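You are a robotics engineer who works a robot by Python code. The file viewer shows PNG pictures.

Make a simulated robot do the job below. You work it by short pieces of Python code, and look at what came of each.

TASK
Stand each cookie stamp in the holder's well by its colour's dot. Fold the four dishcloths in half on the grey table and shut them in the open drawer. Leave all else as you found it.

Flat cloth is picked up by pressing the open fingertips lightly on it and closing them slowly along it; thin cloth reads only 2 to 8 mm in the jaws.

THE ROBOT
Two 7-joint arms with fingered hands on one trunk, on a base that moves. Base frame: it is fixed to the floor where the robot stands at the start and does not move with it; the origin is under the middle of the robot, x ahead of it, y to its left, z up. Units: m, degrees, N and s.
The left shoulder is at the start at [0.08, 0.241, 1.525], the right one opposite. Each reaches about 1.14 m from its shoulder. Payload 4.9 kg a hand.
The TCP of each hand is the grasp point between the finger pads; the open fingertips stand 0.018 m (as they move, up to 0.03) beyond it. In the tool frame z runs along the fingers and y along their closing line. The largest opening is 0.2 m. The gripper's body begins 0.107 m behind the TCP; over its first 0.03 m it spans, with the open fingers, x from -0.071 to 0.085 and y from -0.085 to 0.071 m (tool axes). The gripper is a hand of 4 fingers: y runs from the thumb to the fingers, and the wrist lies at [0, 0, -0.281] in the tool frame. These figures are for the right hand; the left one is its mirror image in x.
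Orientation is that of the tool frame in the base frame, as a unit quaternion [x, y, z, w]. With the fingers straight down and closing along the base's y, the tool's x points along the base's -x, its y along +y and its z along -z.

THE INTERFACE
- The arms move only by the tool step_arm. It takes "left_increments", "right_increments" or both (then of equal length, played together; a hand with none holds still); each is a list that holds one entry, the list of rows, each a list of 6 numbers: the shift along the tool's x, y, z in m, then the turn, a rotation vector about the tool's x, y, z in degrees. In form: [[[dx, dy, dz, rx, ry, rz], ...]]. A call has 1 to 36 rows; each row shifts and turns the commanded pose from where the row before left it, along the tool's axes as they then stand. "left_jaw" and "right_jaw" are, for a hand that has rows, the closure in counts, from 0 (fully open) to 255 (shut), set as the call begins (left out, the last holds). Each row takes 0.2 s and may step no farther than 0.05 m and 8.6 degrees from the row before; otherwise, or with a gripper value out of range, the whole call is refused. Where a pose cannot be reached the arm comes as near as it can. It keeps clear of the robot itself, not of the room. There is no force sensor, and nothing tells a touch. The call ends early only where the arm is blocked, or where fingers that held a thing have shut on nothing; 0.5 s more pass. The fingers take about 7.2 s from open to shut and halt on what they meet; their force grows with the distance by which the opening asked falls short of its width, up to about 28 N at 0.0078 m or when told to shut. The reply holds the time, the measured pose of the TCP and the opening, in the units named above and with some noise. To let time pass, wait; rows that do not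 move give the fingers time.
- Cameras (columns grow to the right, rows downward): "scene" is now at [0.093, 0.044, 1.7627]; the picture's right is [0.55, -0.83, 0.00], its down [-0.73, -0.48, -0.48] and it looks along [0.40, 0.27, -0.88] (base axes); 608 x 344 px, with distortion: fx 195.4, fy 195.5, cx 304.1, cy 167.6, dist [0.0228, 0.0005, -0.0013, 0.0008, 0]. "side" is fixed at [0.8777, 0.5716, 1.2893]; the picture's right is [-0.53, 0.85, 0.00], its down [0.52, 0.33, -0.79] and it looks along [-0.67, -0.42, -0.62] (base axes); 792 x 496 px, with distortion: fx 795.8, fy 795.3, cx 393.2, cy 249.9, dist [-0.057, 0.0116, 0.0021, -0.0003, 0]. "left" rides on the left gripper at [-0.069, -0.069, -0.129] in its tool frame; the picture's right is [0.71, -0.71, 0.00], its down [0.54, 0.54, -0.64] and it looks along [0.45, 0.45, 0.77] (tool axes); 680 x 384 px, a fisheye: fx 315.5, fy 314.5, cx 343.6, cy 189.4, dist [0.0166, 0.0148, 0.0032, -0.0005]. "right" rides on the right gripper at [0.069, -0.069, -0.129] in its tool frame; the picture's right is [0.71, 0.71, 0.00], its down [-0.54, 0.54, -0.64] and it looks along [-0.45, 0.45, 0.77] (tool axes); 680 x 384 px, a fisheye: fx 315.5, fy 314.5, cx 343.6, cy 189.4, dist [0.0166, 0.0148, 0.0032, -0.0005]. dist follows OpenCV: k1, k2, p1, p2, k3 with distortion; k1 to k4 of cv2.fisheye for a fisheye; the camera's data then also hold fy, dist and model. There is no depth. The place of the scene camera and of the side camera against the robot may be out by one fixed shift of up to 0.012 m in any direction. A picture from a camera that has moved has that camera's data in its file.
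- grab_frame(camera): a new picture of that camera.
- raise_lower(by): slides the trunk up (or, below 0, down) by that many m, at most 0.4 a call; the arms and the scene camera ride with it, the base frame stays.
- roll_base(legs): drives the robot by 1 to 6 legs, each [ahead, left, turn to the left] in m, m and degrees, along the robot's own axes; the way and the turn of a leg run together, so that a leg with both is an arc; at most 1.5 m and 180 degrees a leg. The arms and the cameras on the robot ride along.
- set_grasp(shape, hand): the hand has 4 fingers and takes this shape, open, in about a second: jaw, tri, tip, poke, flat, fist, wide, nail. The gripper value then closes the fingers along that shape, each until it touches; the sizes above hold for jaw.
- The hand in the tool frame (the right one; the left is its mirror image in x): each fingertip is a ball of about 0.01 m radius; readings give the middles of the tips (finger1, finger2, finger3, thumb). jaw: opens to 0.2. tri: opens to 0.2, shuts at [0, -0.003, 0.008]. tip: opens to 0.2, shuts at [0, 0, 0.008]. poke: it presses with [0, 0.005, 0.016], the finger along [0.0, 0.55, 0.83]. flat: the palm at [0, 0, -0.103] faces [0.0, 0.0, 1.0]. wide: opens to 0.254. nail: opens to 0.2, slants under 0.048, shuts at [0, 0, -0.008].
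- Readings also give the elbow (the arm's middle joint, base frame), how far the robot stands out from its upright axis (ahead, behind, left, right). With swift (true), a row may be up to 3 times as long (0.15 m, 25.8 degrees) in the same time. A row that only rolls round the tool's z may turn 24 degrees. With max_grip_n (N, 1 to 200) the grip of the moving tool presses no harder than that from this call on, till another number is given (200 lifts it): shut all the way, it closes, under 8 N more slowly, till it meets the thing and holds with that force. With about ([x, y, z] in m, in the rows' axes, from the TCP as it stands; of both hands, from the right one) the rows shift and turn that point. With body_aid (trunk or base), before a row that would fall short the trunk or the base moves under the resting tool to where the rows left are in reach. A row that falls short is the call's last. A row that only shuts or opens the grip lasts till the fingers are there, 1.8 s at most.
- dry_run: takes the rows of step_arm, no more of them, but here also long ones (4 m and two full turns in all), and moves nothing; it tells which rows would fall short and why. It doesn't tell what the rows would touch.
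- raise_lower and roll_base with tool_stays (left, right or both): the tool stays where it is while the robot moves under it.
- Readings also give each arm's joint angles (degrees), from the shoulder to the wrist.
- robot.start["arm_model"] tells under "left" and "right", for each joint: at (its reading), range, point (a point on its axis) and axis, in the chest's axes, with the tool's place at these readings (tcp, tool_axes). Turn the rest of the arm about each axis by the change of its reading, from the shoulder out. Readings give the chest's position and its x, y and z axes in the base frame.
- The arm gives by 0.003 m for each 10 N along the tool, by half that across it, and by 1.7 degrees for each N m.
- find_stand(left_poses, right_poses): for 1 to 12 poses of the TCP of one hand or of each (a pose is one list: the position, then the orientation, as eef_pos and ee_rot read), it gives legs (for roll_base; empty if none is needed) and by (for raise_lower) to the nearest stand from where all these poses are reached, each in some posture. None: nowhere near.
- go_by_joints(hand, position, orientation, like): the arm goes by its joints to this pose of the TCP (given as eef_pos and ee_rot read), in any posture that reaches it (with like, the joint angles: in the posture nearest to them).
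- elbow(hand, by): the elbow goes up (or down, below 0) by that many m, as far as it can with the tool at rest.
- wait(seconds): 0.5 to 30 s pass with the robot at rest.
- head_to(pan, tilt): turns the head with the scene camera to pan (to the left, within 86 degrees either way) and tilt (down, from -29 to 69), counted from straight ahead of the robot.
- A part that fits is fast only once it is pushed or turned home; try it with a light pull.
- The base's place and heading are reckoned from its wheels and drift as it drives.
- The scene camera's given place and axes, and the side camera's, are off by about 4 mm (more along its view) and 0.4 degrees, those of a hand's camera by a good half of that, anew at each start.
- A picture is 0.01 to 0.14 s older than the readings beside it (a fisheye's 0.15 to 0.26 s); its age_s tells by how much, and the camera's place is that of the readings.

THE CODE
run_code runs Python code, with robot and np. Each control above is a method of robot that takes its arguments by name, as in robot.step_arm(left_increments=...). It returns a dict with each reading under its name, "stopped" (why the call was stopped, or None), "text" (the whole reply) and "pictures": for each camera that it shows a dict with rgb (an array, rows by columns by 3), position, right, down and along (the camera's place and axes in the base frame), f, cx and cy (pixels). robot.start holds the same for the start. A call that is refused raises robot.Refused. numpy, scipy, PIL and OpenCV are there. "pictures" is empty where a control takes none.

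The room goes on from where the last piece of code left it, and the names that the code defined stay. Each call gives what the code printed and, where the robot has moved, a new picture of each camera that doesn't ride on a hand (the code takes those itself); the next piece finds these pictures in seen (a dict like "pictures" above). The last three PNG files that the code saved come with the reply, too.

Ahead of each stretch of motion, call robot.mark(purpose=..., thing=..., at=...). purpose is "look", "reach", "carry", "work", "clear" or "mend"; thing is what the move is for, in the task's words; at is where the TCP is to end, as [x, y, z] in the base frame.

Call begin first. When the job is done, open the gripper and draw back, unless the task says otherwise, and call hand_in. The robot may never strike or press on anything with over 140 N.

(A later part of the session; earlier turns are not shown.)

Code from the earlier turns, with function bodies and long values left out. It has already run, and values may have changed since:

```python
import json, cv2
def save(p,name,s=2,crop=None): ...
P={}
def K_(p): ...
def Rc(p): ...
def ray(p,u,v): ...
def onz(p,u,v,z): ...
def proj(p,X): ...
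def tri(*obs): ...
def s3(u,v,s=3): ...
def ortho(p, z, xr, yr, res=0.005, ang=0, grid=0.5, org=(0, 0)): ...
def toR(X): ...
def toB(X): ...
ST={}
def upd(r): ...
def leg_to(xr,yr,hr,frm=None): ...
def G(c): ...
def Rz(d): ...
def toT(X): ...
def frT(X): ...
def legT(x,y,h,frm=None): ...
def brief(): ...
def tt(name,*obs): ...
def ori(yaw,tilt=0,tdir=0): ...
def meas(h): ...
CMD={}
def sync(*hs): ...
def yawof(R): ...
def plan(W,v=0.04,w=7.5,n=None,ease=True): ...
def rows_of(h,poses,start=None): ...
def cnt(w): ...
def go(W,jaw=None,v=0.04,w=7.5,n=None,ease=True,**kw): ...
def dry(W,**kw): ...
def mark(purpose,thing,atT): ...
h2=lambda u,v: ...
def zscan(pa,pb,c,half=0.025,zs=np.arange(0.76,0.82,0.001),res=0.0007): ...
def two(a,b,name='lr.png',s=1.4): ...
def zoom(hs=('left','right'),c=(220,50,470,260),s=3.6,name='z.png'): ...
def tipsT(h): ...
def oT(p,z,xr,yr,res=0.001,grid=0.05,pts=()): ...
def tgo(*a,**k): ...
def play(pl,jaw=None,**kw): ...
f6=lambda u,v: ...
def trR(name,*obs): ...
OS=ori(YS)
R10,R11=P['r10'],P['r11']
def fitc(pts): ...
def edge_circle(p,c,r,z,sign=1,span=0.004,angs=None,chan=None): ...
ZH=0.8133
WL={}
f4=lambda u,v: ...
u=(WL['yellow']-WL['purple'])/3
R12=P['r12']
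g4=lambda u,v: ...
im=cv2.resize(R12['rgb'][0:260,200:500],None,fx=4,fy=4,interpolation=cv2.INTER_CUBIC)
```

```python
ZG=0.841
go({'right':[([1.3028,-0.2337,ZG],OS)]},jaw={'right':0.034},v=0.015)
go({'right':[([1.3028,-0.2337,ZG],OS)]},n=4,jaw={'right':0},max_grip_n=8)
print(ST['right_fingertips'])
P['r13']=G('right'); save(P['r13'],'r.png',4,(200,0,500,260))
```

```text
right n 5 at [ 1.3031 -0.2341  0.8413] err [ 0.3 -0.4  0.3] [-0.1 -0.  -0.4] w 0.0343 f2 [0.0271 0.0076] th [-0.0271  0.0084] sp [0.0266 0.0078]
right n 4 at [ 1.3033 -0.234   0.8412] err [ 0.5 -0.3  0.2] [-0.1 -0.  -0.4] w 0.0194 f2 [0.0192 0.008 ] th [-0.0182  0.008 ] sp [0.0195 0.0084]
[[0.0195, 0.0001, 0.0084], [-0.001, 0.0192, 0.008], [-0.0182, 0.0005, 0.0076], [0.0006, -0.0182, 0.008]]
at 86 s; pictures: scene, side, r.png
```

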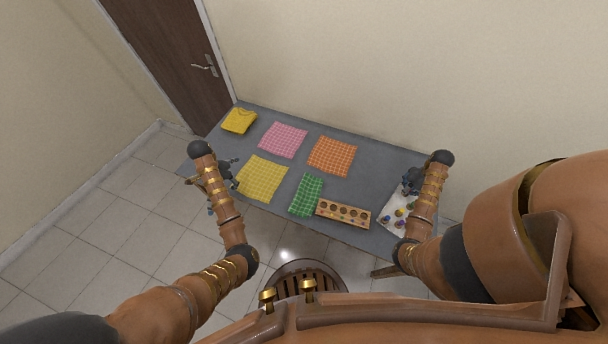

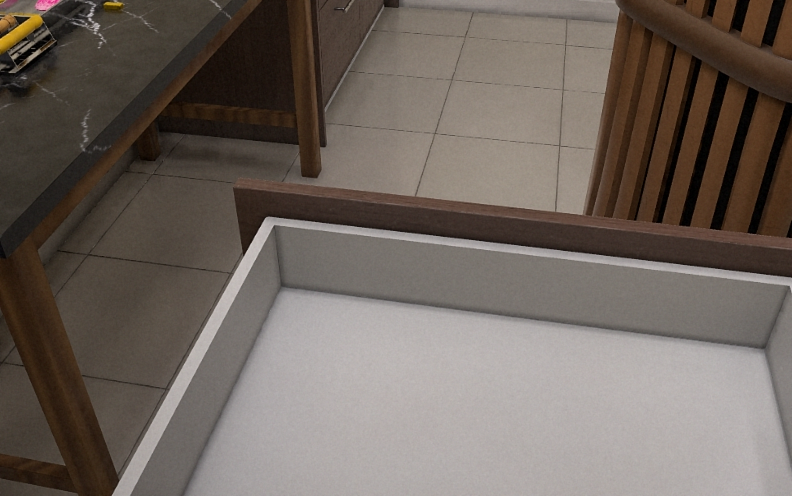

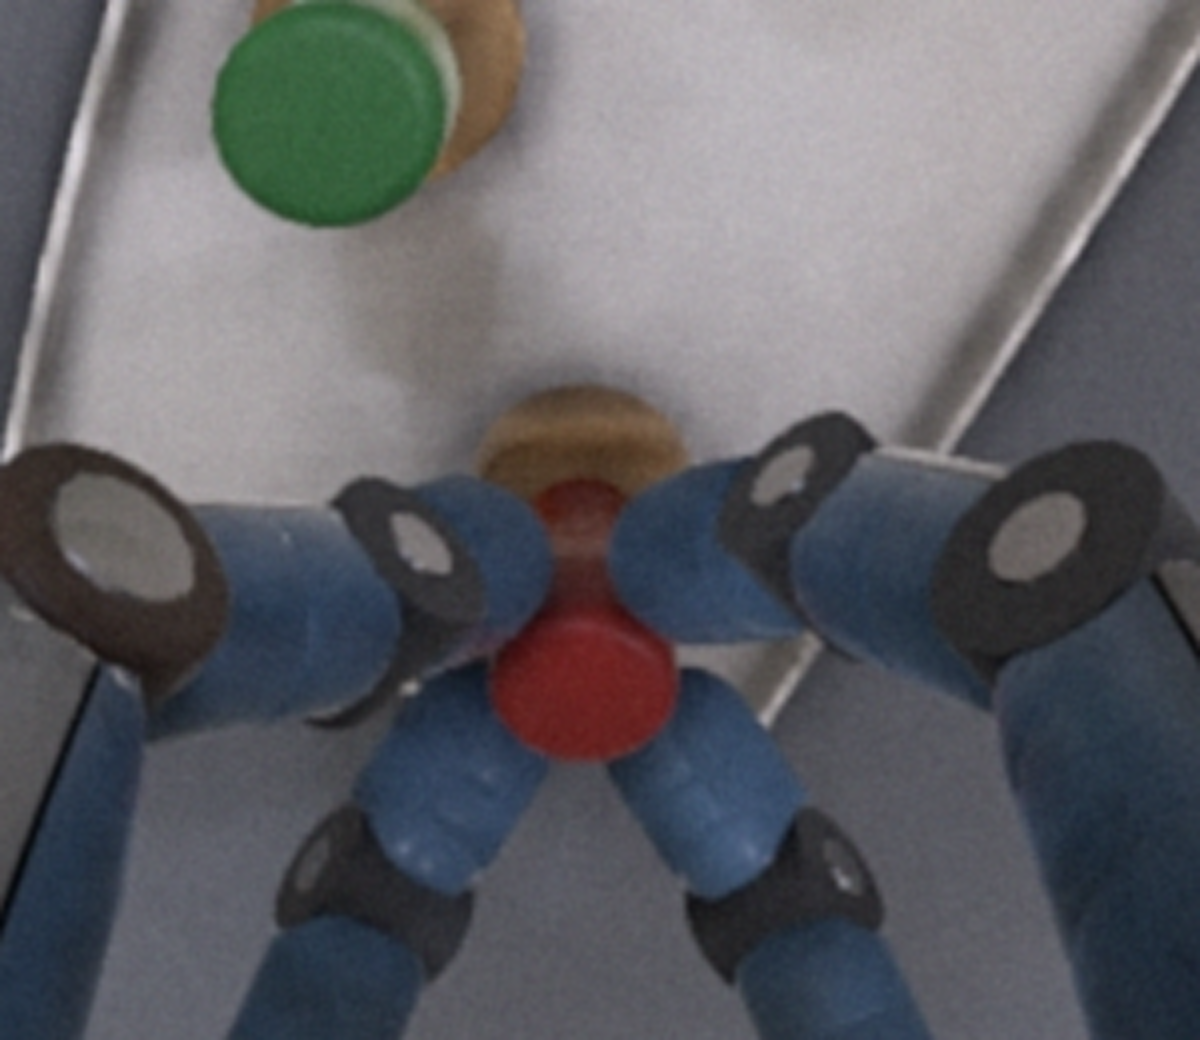

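```python
def foot_in_hand(p,h='right',zoff=0.0555):
    """near arc of the foot's lower edge -> centre (T xy) with radius held at 0.018"""
    tp,R=meas(h); z=tp[2]-zoff
    return edge_circle(p,tp[:2],0.018,z,sign=1,span=0.004,angs=np.arange(130,246,3),chan=[-.6,0,1]),z
def arcfit(p,c,r,z,angs,chan,sign=1,span=0.004):
    img=p['rgb'].astype(np.float32)@np.array(chan,np.float32); angs=np.radians(angs); rs=np.linspace(r-span,r+span,41)
    X=np.stack([c[0]+np.outer(np.cos(angs),rs),c[1]+np.outer(np.sin(angs),rs),np.full((len(angs),41),z)],-1)
    uv=proj(p,frT(X.reshape(-1,3))).reshape(len(angs),41,2).astype(np.float32)
    v=cv2.GaussianBlur(cv2.remap(img,uv[...,0],uv[...,1],cv2.INTER_CUBIC),(7,1),1.5); i=(sign*np.gradient(v,axis=1)).argmax(1)
    pts=X[np.arange(len(angs)),i][:,:2]
    from scipy.optimize import least_squares
    s=least_squares(lambda q:np.linalg.norm(pts-q,axis=1)-r,np.array(c[:2]),loss='soft_l1',f_scale=2e-4)
    return s.x,np.median(np.abs(s.fun))*1000
def footoff(p):
    tp,R=meas('right'); c,e=arcfit(p,tp[:2],0.018,tp[2]-0.0555,np.arange(135,241,3),[-1,0,1]); return c-tp[:2],e
o0=footoff(P['r13']); print('foot offset at grasp',o0)
w=WL['red']; mark('carry','red cookie stamp',[w[0],w[1],0.855])
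W={'right':[([1.30,-0.228,0.872],OS),([1.22,-0.09,0.90],OS),([w[0]+0.012,w[1]-0.02,0.895],OS),([w[0],w[1],0.876],OS)]}
go(W,v=[0.018,0.04,0.04,0.018])
P['r14']=G('right'); save(P['r14'],'r.png',4,(200,0,500,260)); print(footoff(P['r14']))
```

```text
foot offset at grasp (array([-0.0007,  0.0012]), np.float64(0.2089600587420939))
right n 16 at [1.0609 0.1529 0.8751] err [ 1.2  0.4 -0.9] [-0.1  0.1  0.1] w 0.0194 f2 [0.019  0.0079] th [-0.0181  0.0075] sp [0.0195 0.0084]
(array([-0.0011,  0.0008]), np.float64(0.2038512181400179))
at 90 s; pictures: scene, side, r.png
```

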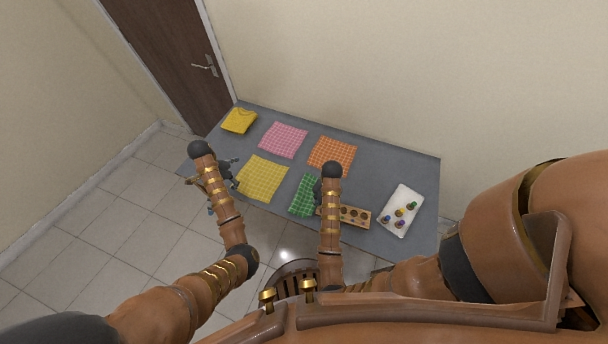

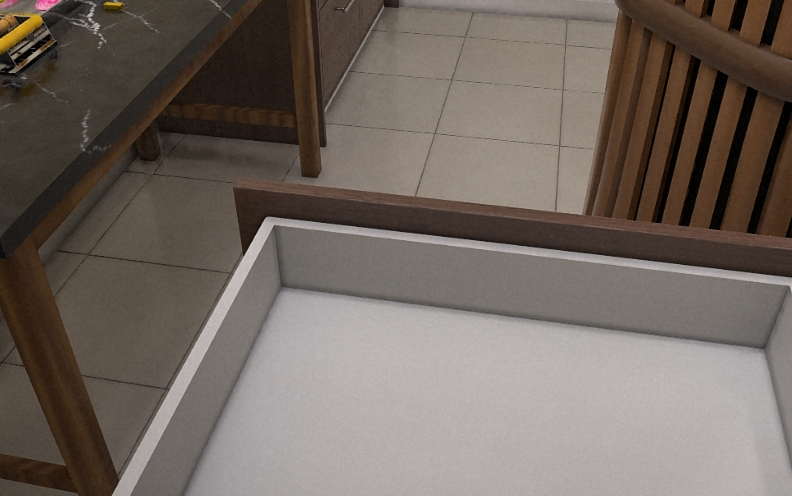

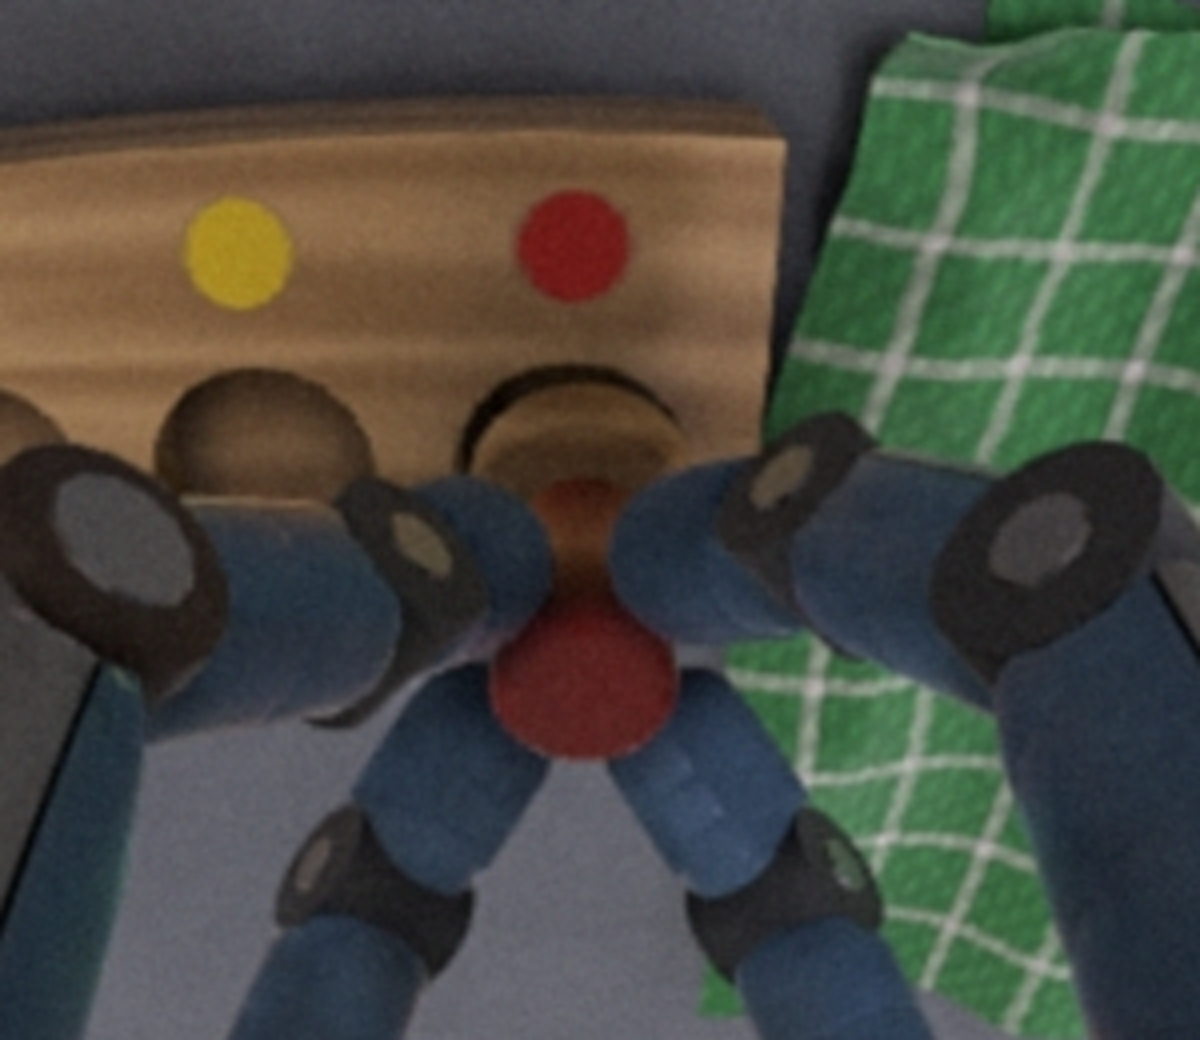

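```python
def welloff(p,name):
    c,e=arcfit(p,WL[name],0.0194,ZH,np.arange(135,246,3),[1,0,0],span=0.003); return c,e
c,e=welloff(P['r14'],'red'); print(c,e,'yellow',welloff(P['r14'],'yellow'),'foot',meas('right')[0][:2]+footoff(P['r14'])[0])
```

```text
[1.0605 0.1524] 0.15561860444494868 yellow (array([1.0663, 0.1002]), np.float64(0.1450547028071375)) foot [1.0598 0.1537]
at 90 s; pictures: none, as the robot has not moved
```

```python
d=c-(meas('right')[0][:2]+footoff(P['r14'])[0]); q=CMD['right'][0][:2]+d
go({'right':[([q[0],q[1],0.872],OS),([q[0],q[1],0.8565],OS)]},v=[0.003,0.005],ease=False)
P['r15']=G('right'); save(P['r15'],'r.png',4,(200,0,500,260)); print(footoff(P['r15']))
```

```text
right n 5 at [1.0616 0.151  0.8567] err [ 1.3 -0.2  0.2] [0.  0.  0.1] w 0.0194 f2 [0.019  0.0079] th [-0.0181  0.0075] sp [0.0195 0.0084]
(array([-0.001 , -0.0033]), np.float64(1.5216905753632979))
at 92 s; pictures: scene, side, r.png
```

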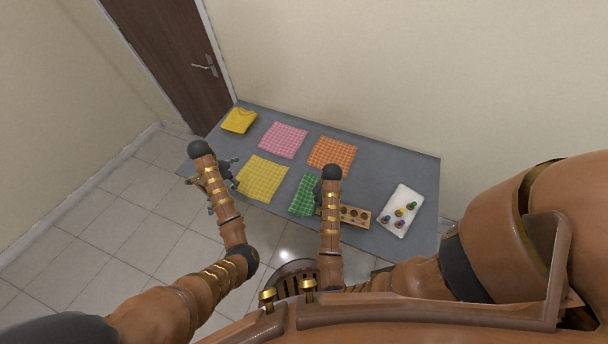

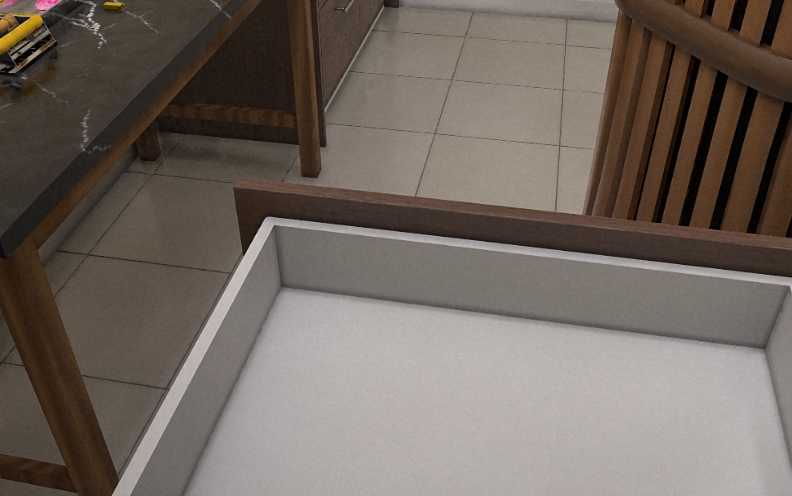

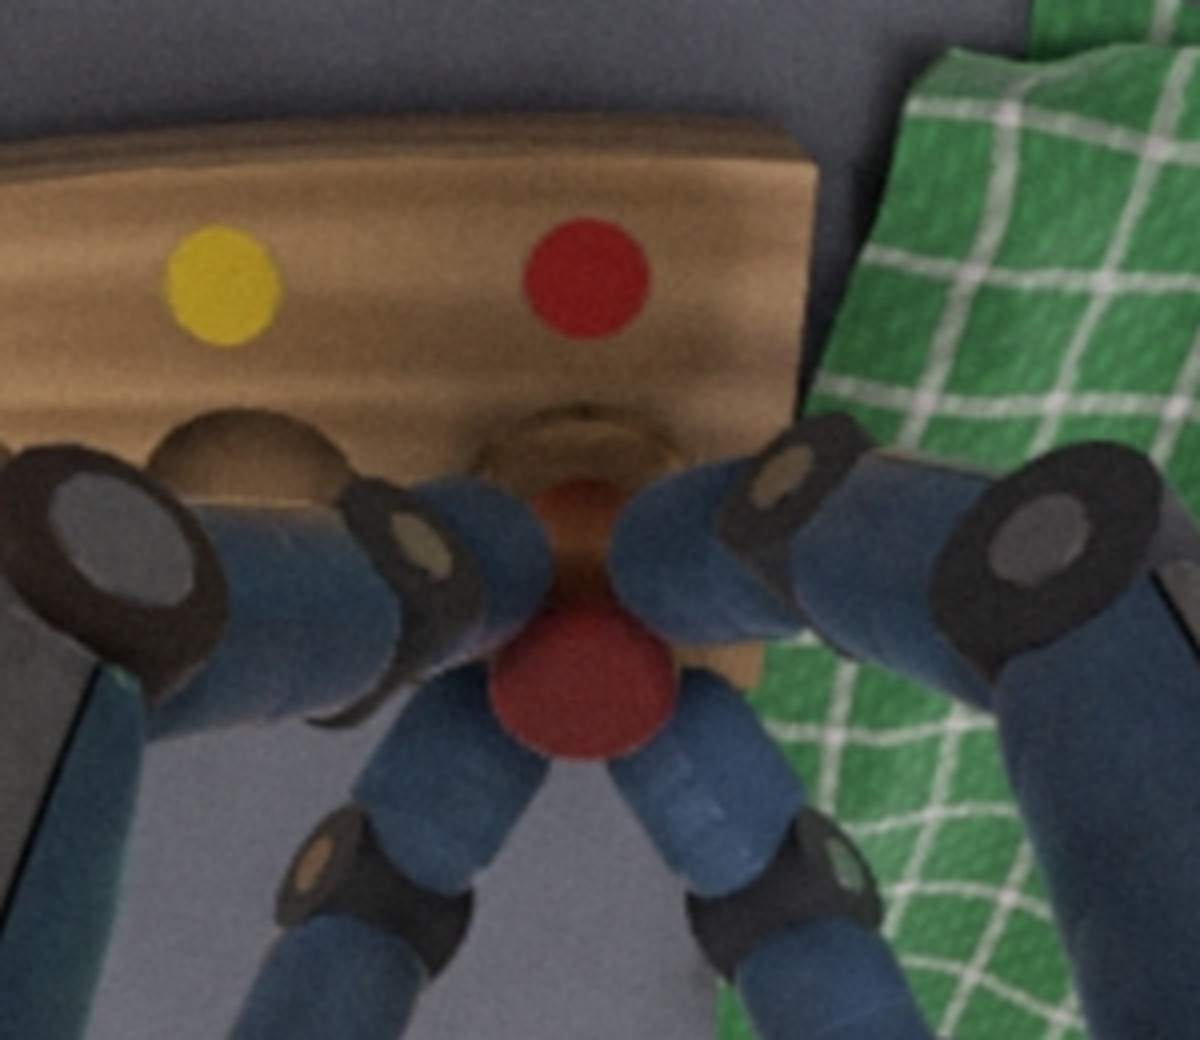

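```python
go({'right':[([q[0],q[1],0.8545],OS)]},n=2,ease=False)
```

```text
right n 2 at [1.0615 0.1512 0.8563] err [1.1 0.  1.8] [-0.1 -0.   0.1] w 0.0194 f2 [0.019  0.0079] th [-0.0181  0.0075] sp [0.0189 0.0085]
at 92 s; pictures: scene, side
```

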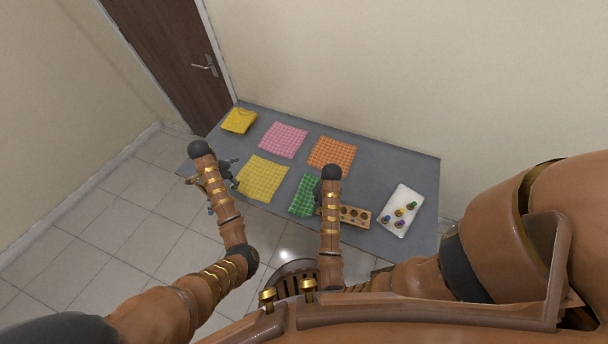

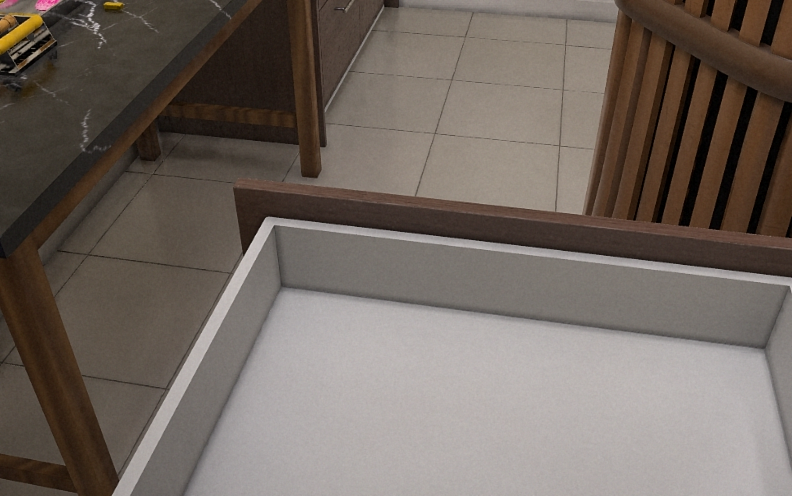

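```python
CH={'red':[1,-.5,-.5],'green':[-.5,1,-.5],'yellow':[.5,.5,-1],'blue':[-1,0,1],'purple':[0,-1,1]}
def knob(p,name,c,z=0.8405):
    c=np.array(c[:2],float)
    for sp in (0.007,0.003):
        c,e=arcfit(p,c,0.0117,z,np.arange(-95,96,5),CH[name],sign=-1,span=sp)
    return c,e
def release_and_go(prev,name,xy):
    p=CMD['right'][0]
    mark('clear',prev+' cookie stamp',[p[0],p[1],0.90])
    go({'right':[([p[0],p[1],0.857],OS)]},n=2,ease=False,jaw={'right':0.04})
    mark('reach',name+' cookie stamp',[xy[0],xy[1],ZG])
    m=0.25*p[:2]+0.75*np.array(xy)
    go({'right':[([p[0],p[1],0.89],OS),([p[0]*.85+.15*xy[0],p[1]*.85+.15*xy[1],0.905],OS),([m[0],m[1],0.90],OS),([xy[0],xy[1],0.878],OS)]},v=[0.018,0.035,0.04,0.03],jaw={'right':0.044})
    pic=G('right'); c,e=knob(pic,name,xy); print('knob',c,e); save(pic,'r.png',3,(150,0,550,260)); return c,pic
print(knob(R12,'red',(1.304,-0.235)))
cY,P['r16']=release_and_go('red','yellow',(1.174,-0.218))
```

```text
(array([ 1.303 , -0.2332]), np.float64(0.1302562696790851))
right n 2 at [1.0615 0.1507 0.8557] err [ 1.2 -0.4 -1.3] [-0.1  0.1  0.1] w 0.0257 f2 [0.0231 0.0081] th [-0.0234  0.0085] sp [0.0235 0.0087]
right n 15 at [ 1.1749 -0.2183  0.878 ] err [ 0.9 -0.3  0. ] [-0.1 -0.  -0.3] w 0.0437 f2 [0.0314 0.0083] th [-0.0313  0.0084] sp [0.031  0.0082]
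knob [ 1.1749 -0.2165] 0.20035193446514207
at 98 s; pictures: scene, side, r.png
```

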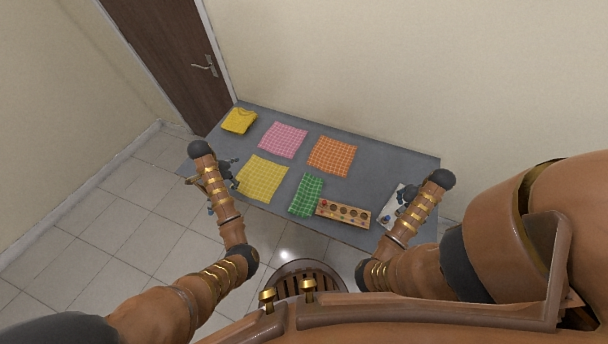

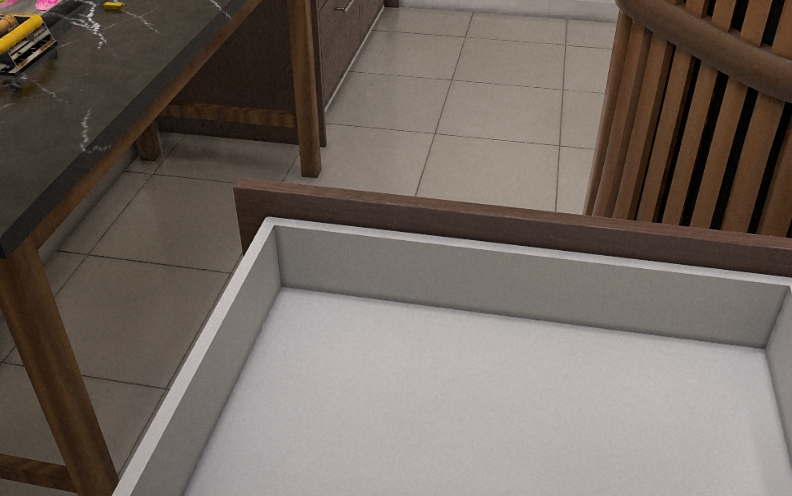

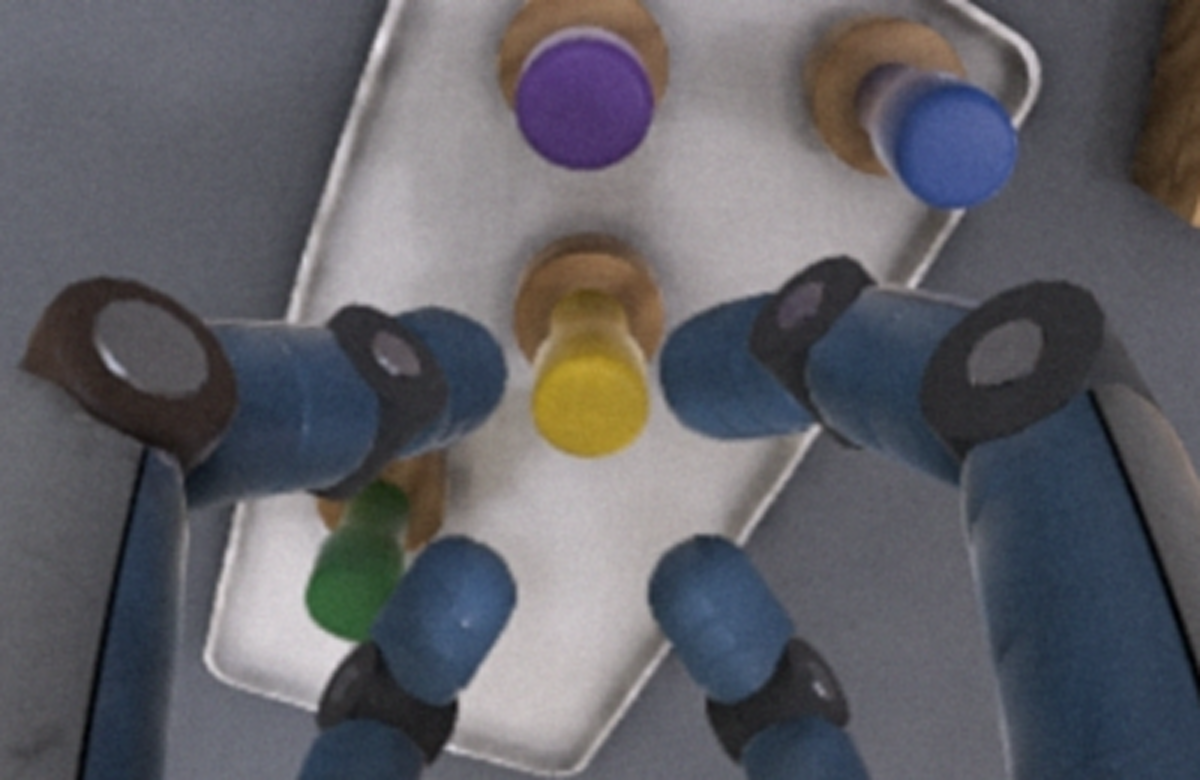

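```python
k3=lambda u,v:(s3(u,v,3)[0]+150,s3(u,v,3)[1])
cP=knob(P['r16'],'purple',toT(onz(P['r16'],*k3(585,103),0.8405))); cB=knob(P['r16'],'blue',toT(onz(P['r16'],*k3(955,145),0.8405))); print(cP,cB)
def pick(name,c):
    off=meas('right')[0]-CMD['right'][0]
    g=[c[0]-off[0],c[1]-0.0005-off[1],ZG]
    go({'right':[(g,OS)]},jaw={'right':0.034},v=0.015)
    go({'right':[(g,OS)]},n=4,jaw={'right':0},max_grip_n=8)
    assert 0.016<ST['right_gripper_width']<0.025
    o=footoff(G('right')); print('foot offset',o); return o[0]
def carry(name,o,via):
    w=WL[name]+np.array([0.0008,-0.0003])-o-np.array([0.001,0]); p=CMD['right'][0]
    mark('carry',name+' cookie stamp',[w[0],w[1],0.8565])
    W={'right':[([p[0],p[1]+0.002,0.872],OS)]+[(v_,OS) for v_ in via]+[([w[0]+0.004,w[1]-0.012,0.893],OS),([w[0],w[1],0.8765],OS)]}
    go(W,v=[0.018]+[0.04]*len(via)+[0.04,0.015])
    pic=G('right'); save(pic,'r.png',4,(200,0,500,260))
    c,e=welloff(pic,name); f,e2=footoff(pic); d=c-(meas('right')[0][:2]+f); print('well',c,e,'foot',f,e2,'d',d); return d
def seat(d):
    q=CMD['right'][0][:2]+d
    go({'right':[([q[0],q[1],0.872],OS),([q[0],q[1],0.8565],OS)]},v=[0.003,0.005],ease=False)
    save(G('right'),'r2.png',3,(200,0,500,260))
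o=pick('yellow',cY)
d=carry('yellow',o,[[1.165,-0.15,0.905]])
```

```text
(array([ 1.114 , -0.2249]), np.float64(0.1151688914930709)) (array([ 1.1103, -0.1571]), np.float64(0.209716740218727))
right n 4 at [ 1.1743 -0.2169  0.8413] err [ 0.3 -0.2  0.3] [-0.1 -0.  -0.3] w 0.0348 f2 [0.0261 0.0082] th [-0.0266  0.0075] sp [0.0274 0.0082]
right n 4 at [ 1.1745 -0.217   0.8411] err [ 0.5 -0.4  0.1] [-0.1 -0.  -0.3] w 0.0204 f2 [0.018  0.0089] th [-0.0204  0.0077] sp [0.0189 0.0087]
foot offset (array([-0.0008, -0.0005]), np.float64(0.20948696060685626))
right n 13 at [1.0679 0.1012 0.8754] err [ 1.9  0.4 -1.1] [-0.2 -0.1 -0.3] w 0.0199 f2 [0.0184 0.0086] th [-0.0204  0.0077] sp [0.0192 0.0087]
well [1.0666 0.1005] 0.14422817775488692 foot [-0.0016 -0.0004] 0.1817999386521281 d [ 0.0003 -0.0002]
at 104 s; pictures: scene, side, r.png
```

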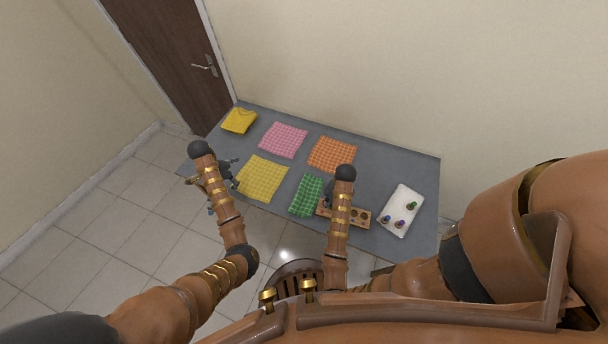

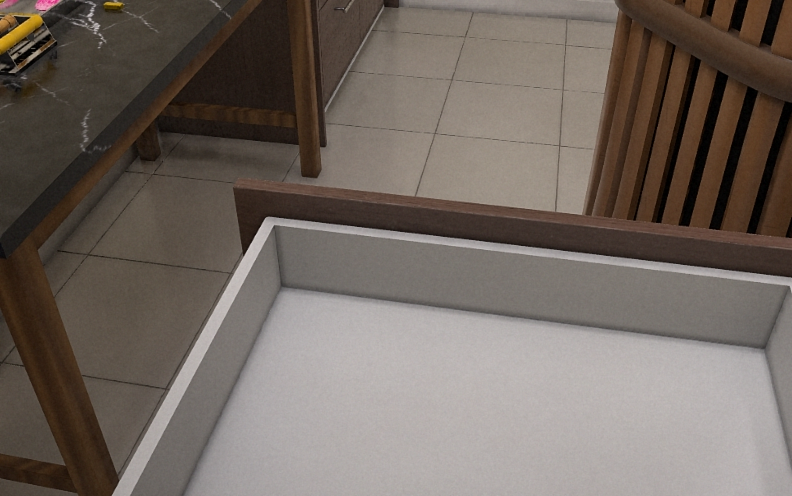

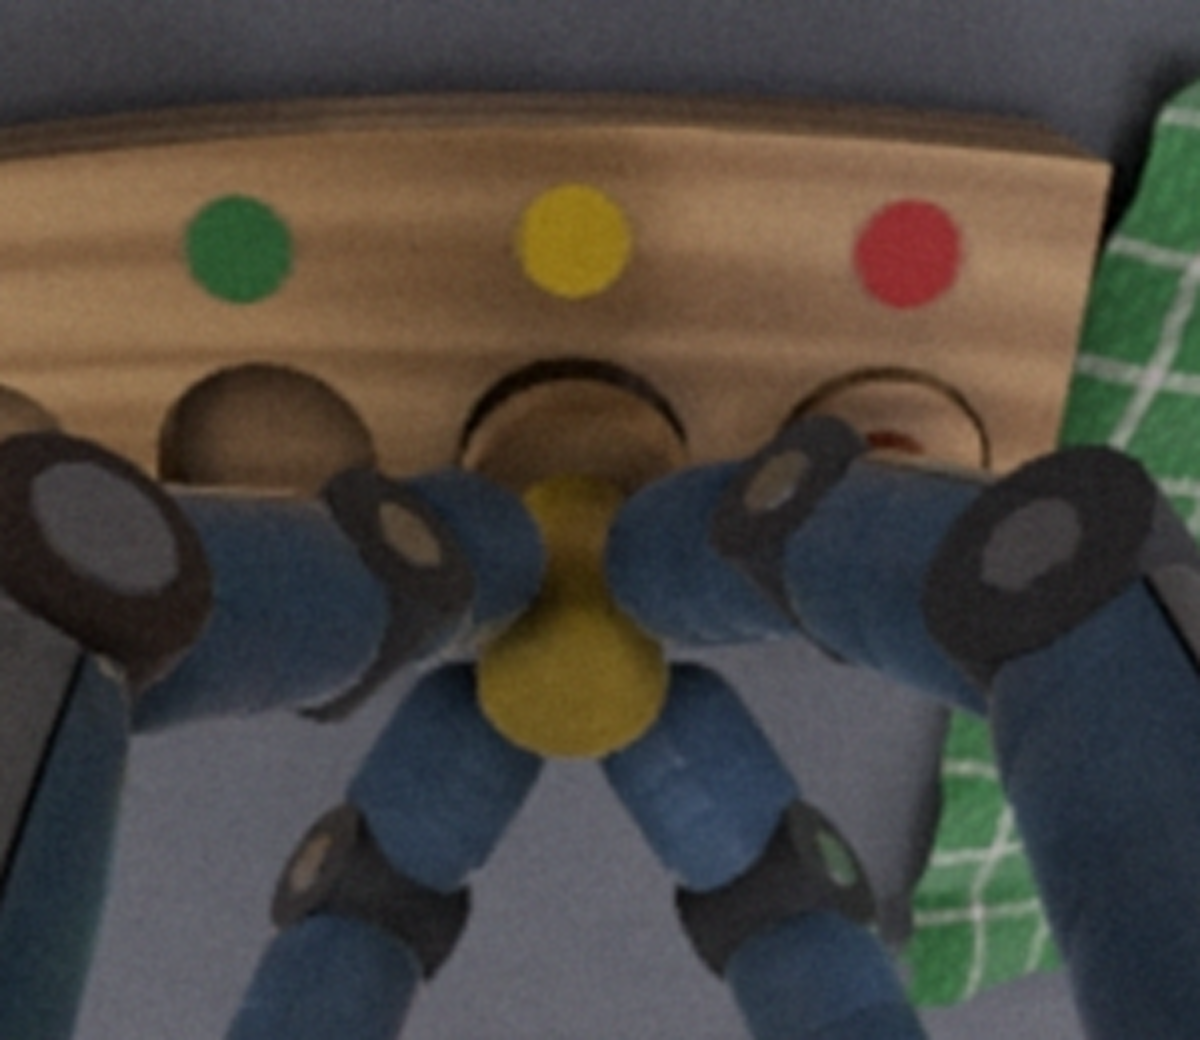

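```python
def release_and_go(prev,name,xy):
    p=CMD['right'][0]
    mark('clear',prev+' cookie stamp',[p[0],p[1],0.90])
    go({'right':[([p[0],p[1],0.8575],OS)]},n=3,ease=False,jaw={'right':0.042})
    mark('reach',name+' cookie stamp',[xy[0],xy[1],ZG])
    m=0.25*p[:2]+0.75*np.array(xy)
    go({'right':[([p[0],p[1],0.888],OS),([p[0]*.85+.15*xy[0],p[1]*.85+.15*xy[1],0.90],OS),([m[0],m[1],0.896],OS),([xy[0],xy[1],0.878],OS)]},v=[0.018,0.035,0.04,0.03])
    pic=G('right'); c,e=knob(pic,name,xy); print('knob',c,e); save(pic,'r.png',3,(150,0,550,260)); return c,pic
seat(d)
e_=meas('right')[0][2]; assert e_<0.859
cG,P['r17']=release_and_go('yellow','green',(1.2335,-0.2668))
```

```text
right n 5 at [1.0677 0.1004 0.8568] err [ 1.4 -0.2  0.3] [-0.2 -0.1 -0.3] w 0.0204 f2 [0.0179 0.0074] th [-0.0204  0.0077] sp [0.0194 0.0083]
right n 3 at [1.0676 0.1006 0.8566] err [ 1.3  0.1 -0.9] [-0.2 -0.1 -0.3] w 0.0427 f2 [0.0297 0.0079] th [-0.0304  0.0081] sp [0.0313 0.0084]
right n 15 at [ 1.2336 -0.267   0.8778] err [ 0.1 -0.2 -0.2] [-0.1 -0.  -0.3] w 0.0427 f2 [0.0297 0.0079] th [-0.0304  0.0081] sp [0.0313 0.0084]
knob [ 1.2341 -0.2654] 0.19427167529410122
at 112 s; pictures: scene, side, r2.png, r.png
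```

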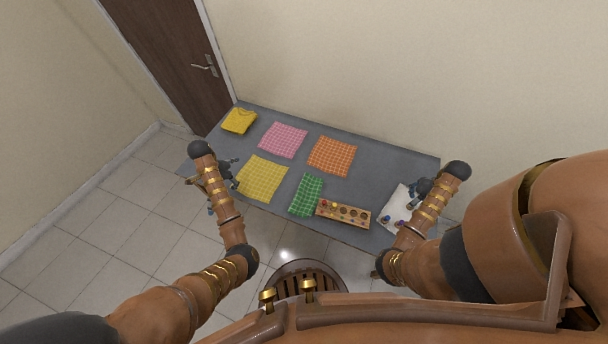

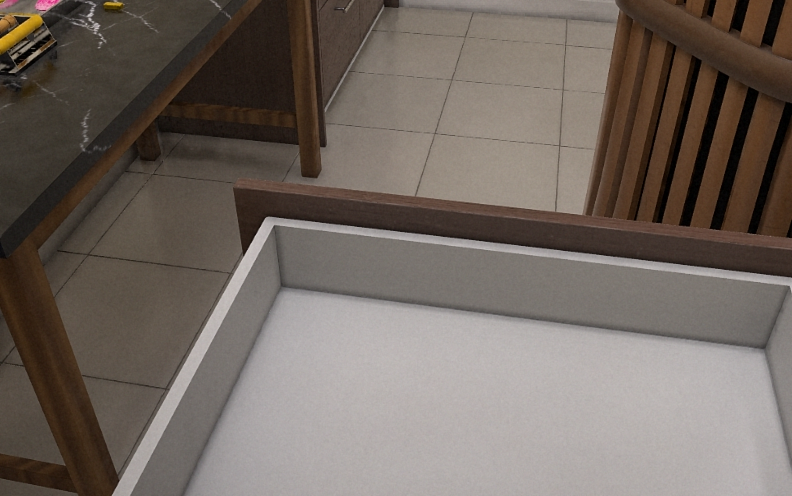

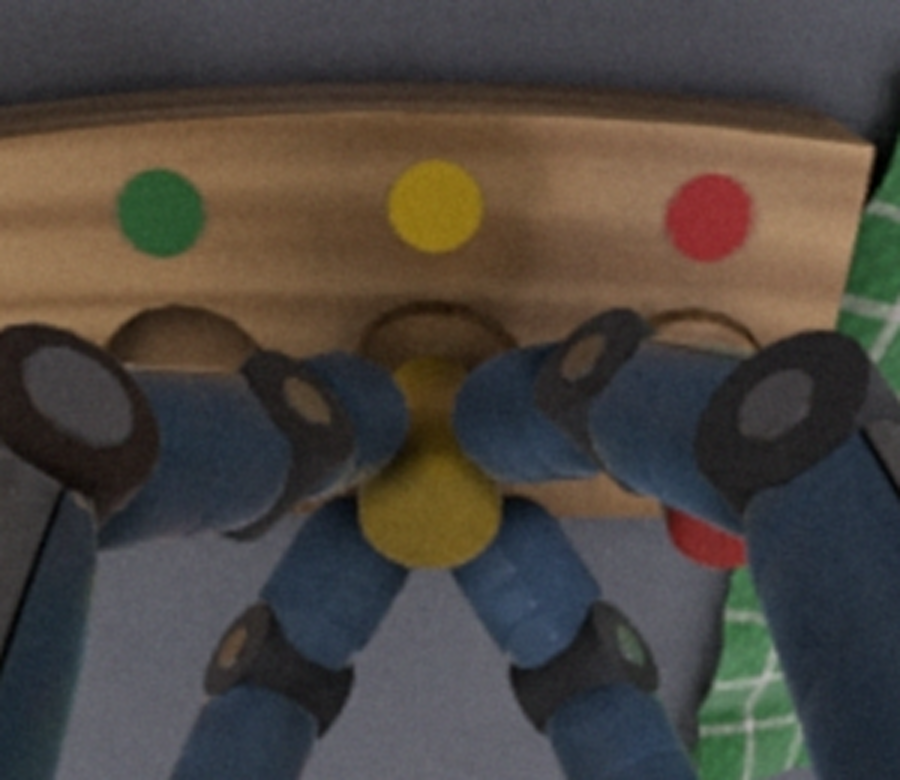

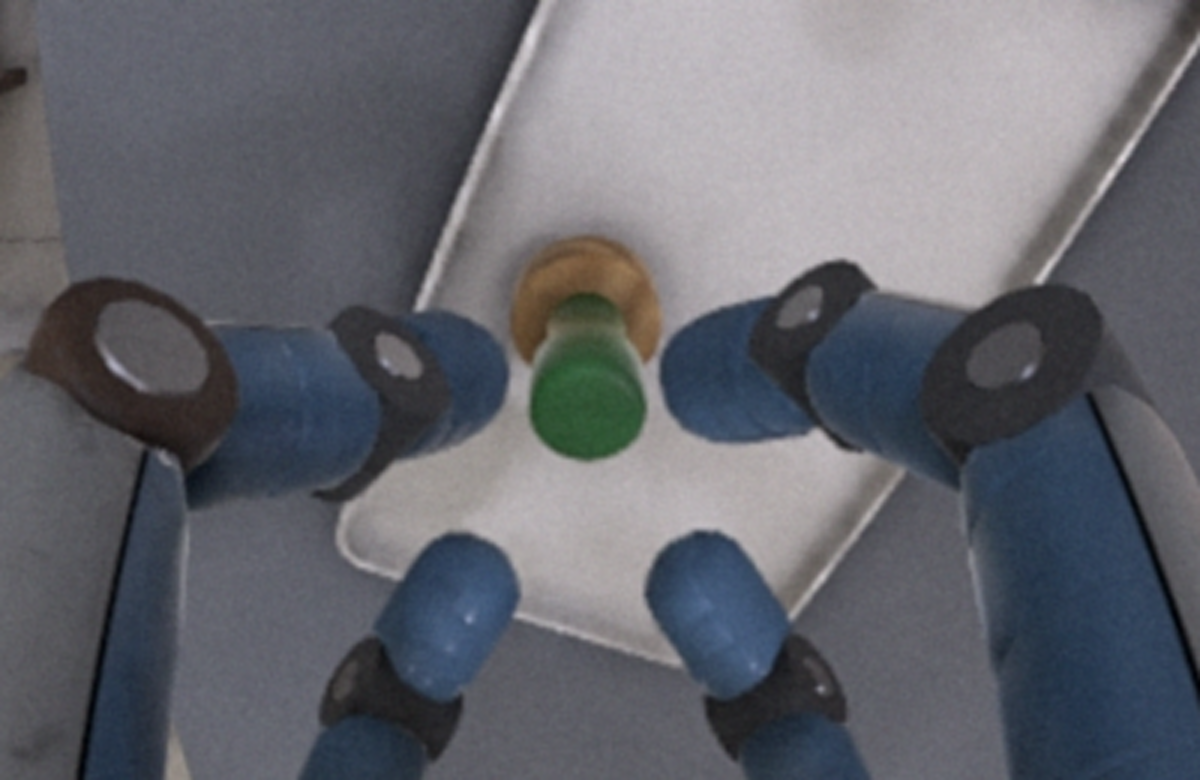

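```python
o=pick('green',cG)
d=carry('green',o,[[1.20,-0.16,0.90]])
if np.linalg.norm(d)<0.003:
    seat(d)
    assert meas('right')[0][2]<0.859
    cB2,P['r18']=release_and_go('green','blue',cB[0])
```

```text
right n 4 at [ 1.2346 -0.266   0.8415] err [ 0.6 -0.3  0.5] [-0.1 -0.  -0.3] w 0.0353 f2 [0.0218 0.0057] th [-0.0253  0.0072] sp [0.0242 0.0054]
right n 4 at [ 1.2346 -0.266   0.8417] err [ 0.6 -0.3  0.7] [-0.1 -0.  -0.3] w 0.0206 f2 [0.0176 0.0079] th [-0.0204  0.0074] sp [0.0183 0.0078]
foot offset (array([-0.0007, -0.0011]), np.float64(0.1536096405260791))
right n 14 at [1.0729 0.0497 0.8757] err [ 1.3  0.2 -0.8] [-0.2 -0.1 -0.3] w 0.0202 f2 [0.0176 0.0079] th [-0.0204  0.0074] sp [0.0183 0.0078]
well [1.0715 0.0486] 0.0877512223924834 foot [-0.001  -0.0008] 0.20119906388281655 d [-0.0004 -0.0003]
right n 5 at [1.0722 0.0491 0.857 ] err [ 1.1 -0.   0.5] [-0.2 -0.1 -0.3] w 0.0202 f2 [0.0176 0.0079] th [-0.0204  0.0074] sp [0.0183 0.0078]
right n 3 at [1.0723 0.0487 0.8567] err [ 1.1 -0.5 -0.8] [-0.2 -0.1 -0.3] w 0.0427 f2 [0.0306 0.0079] th [-0.031   0.0078] sp [0.0317 0.0077]
right n 10 at [ 1.1114 -0.1577  0.8781] err [ 1.1 -0.6  0.1] [-0.1 -0.  -0.3] w 0.0427 f2 [0.0306 0.0079] th [-0.031   0.0078] sp [0.0317 0.0077]
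knob [ 1.111  -0.1578] 0.1529338792004859
at 125 s; pictures: scene, side, r2.png, r.png
```

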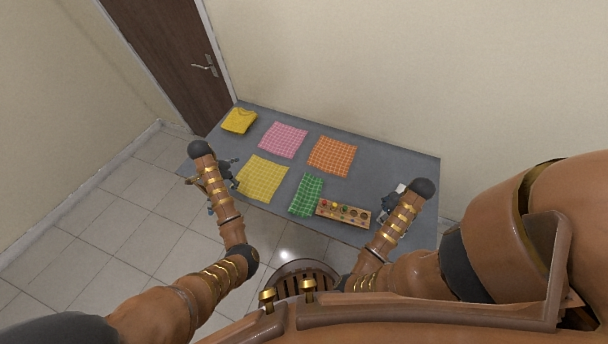

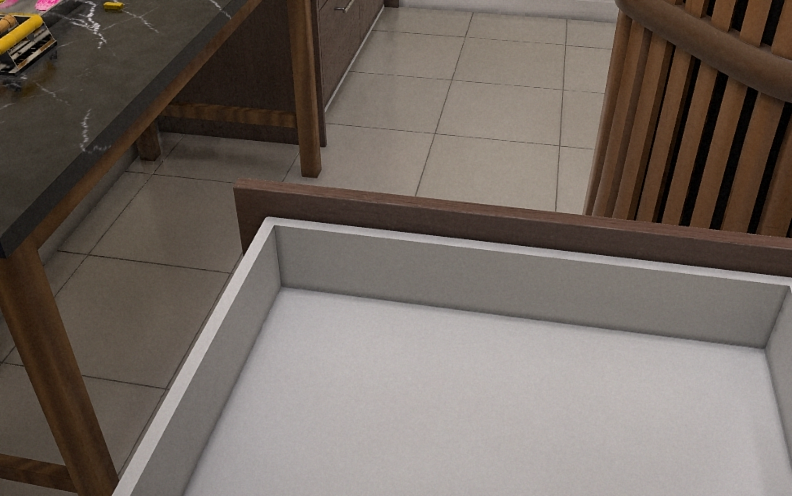

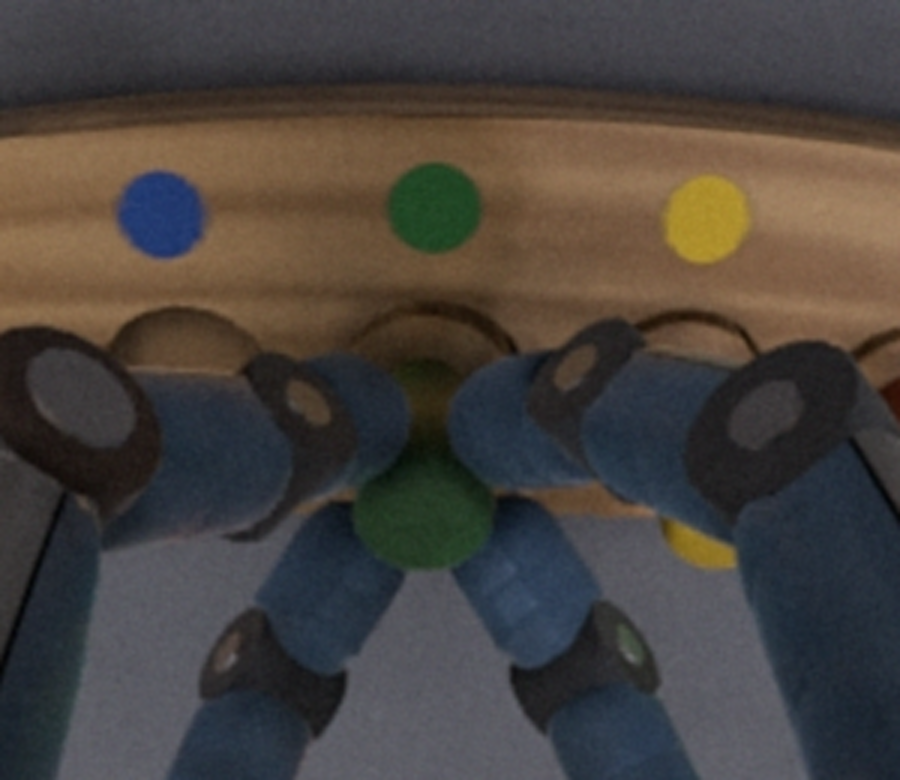

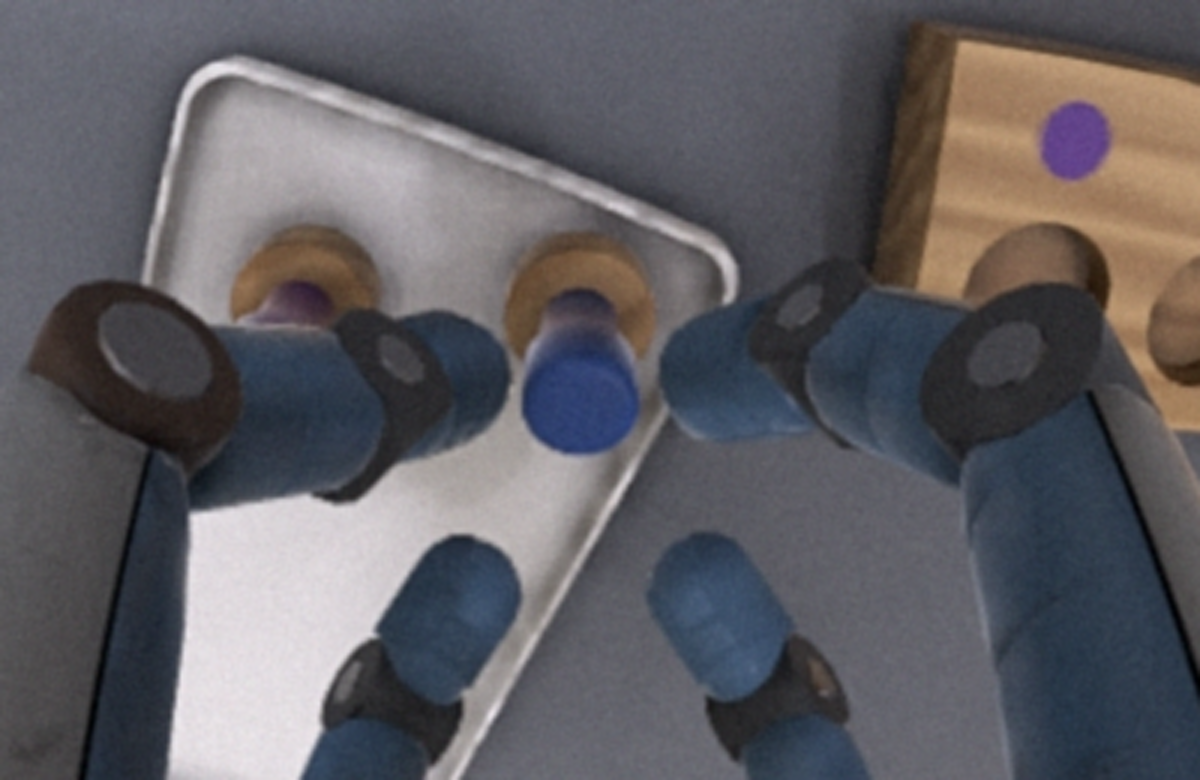

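```python
o=pick('blue',cB2)
d=carry('blue',o,[[1.104,-0.125,0.892]])
if np.linalg.norm(d)<0.003:
    seat(d)
    assert meas('right')[0][2]<0.859
    cP2,P['r19']=release_and_go('blue','purple',cP[0])
```

```text
right n 4 at [ 1.1109 -0.1583  0.8409] err [ 1.  -0.5 -0.1] [-0.1 -0.  -0.3] w 0.0355 f2 [0.023  0.0065] th [-0.0235  0.0056] sp [0.0234 0.0057]
right n 4 at [ 1.1108 -0.1582  0.8411] err [ 0.9 -0.5  0.1] [-0.2 -0.1 -0.3] w 0.018 f2 [0.0197 0.008 ] th [-0.0185  0.0073] sp [0.018 0.008]
foot offset (array([0.0005, 0.0007]), np.float64(0.2792400559115359))
right n 9 at [ 1.077  -0.0038  0.8758] err [ 0.9  0.3 -0.7] [-0.2 -0.1 -0.3] w 0.0187 f2 [0.0197 0.008 ] th [-0.0185  0.0073] sp [0.018 0.008]
well [ 1.0766 -0.0022] 0.11565604153550291 foot [0.0004 0.0004] 0.1326439354458371 d [-0.0008  0.0012]
right n 5 at [ 1.0764 -0.0032  0.8567] err [ 1.1 -0.3  0.2] [-0.2 -0.1 -0.3] w 0.0187 f2 [0.0197 0.008 ] th [-0.0185  0.0073] sp [0.018 0.008]
right n 3 at [ 1.0762 -0.0029  0.8569] err [ 0.9 -0.  -0.6] [-0.2 -0.1 -0.3] w 0.043 f2 [0.0307 0.0079] th [-0.0311  0.0086] sp [0.0305 0.0085]
right n 10 at [ 1.1144 -0.2251  0.878 ] err [ 0.5 -0.2  0. ] [-0.1 -0.  -0.3] w 0.043 f2 [0.0307 0.0079] th [-0.0311  0.0086] sp [0.0305 0.0085]
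knob [ 1.1149 -0.225 ] 0.1823064046345222
at 136 s; pictures: scene, side, r2.png, r.png
```

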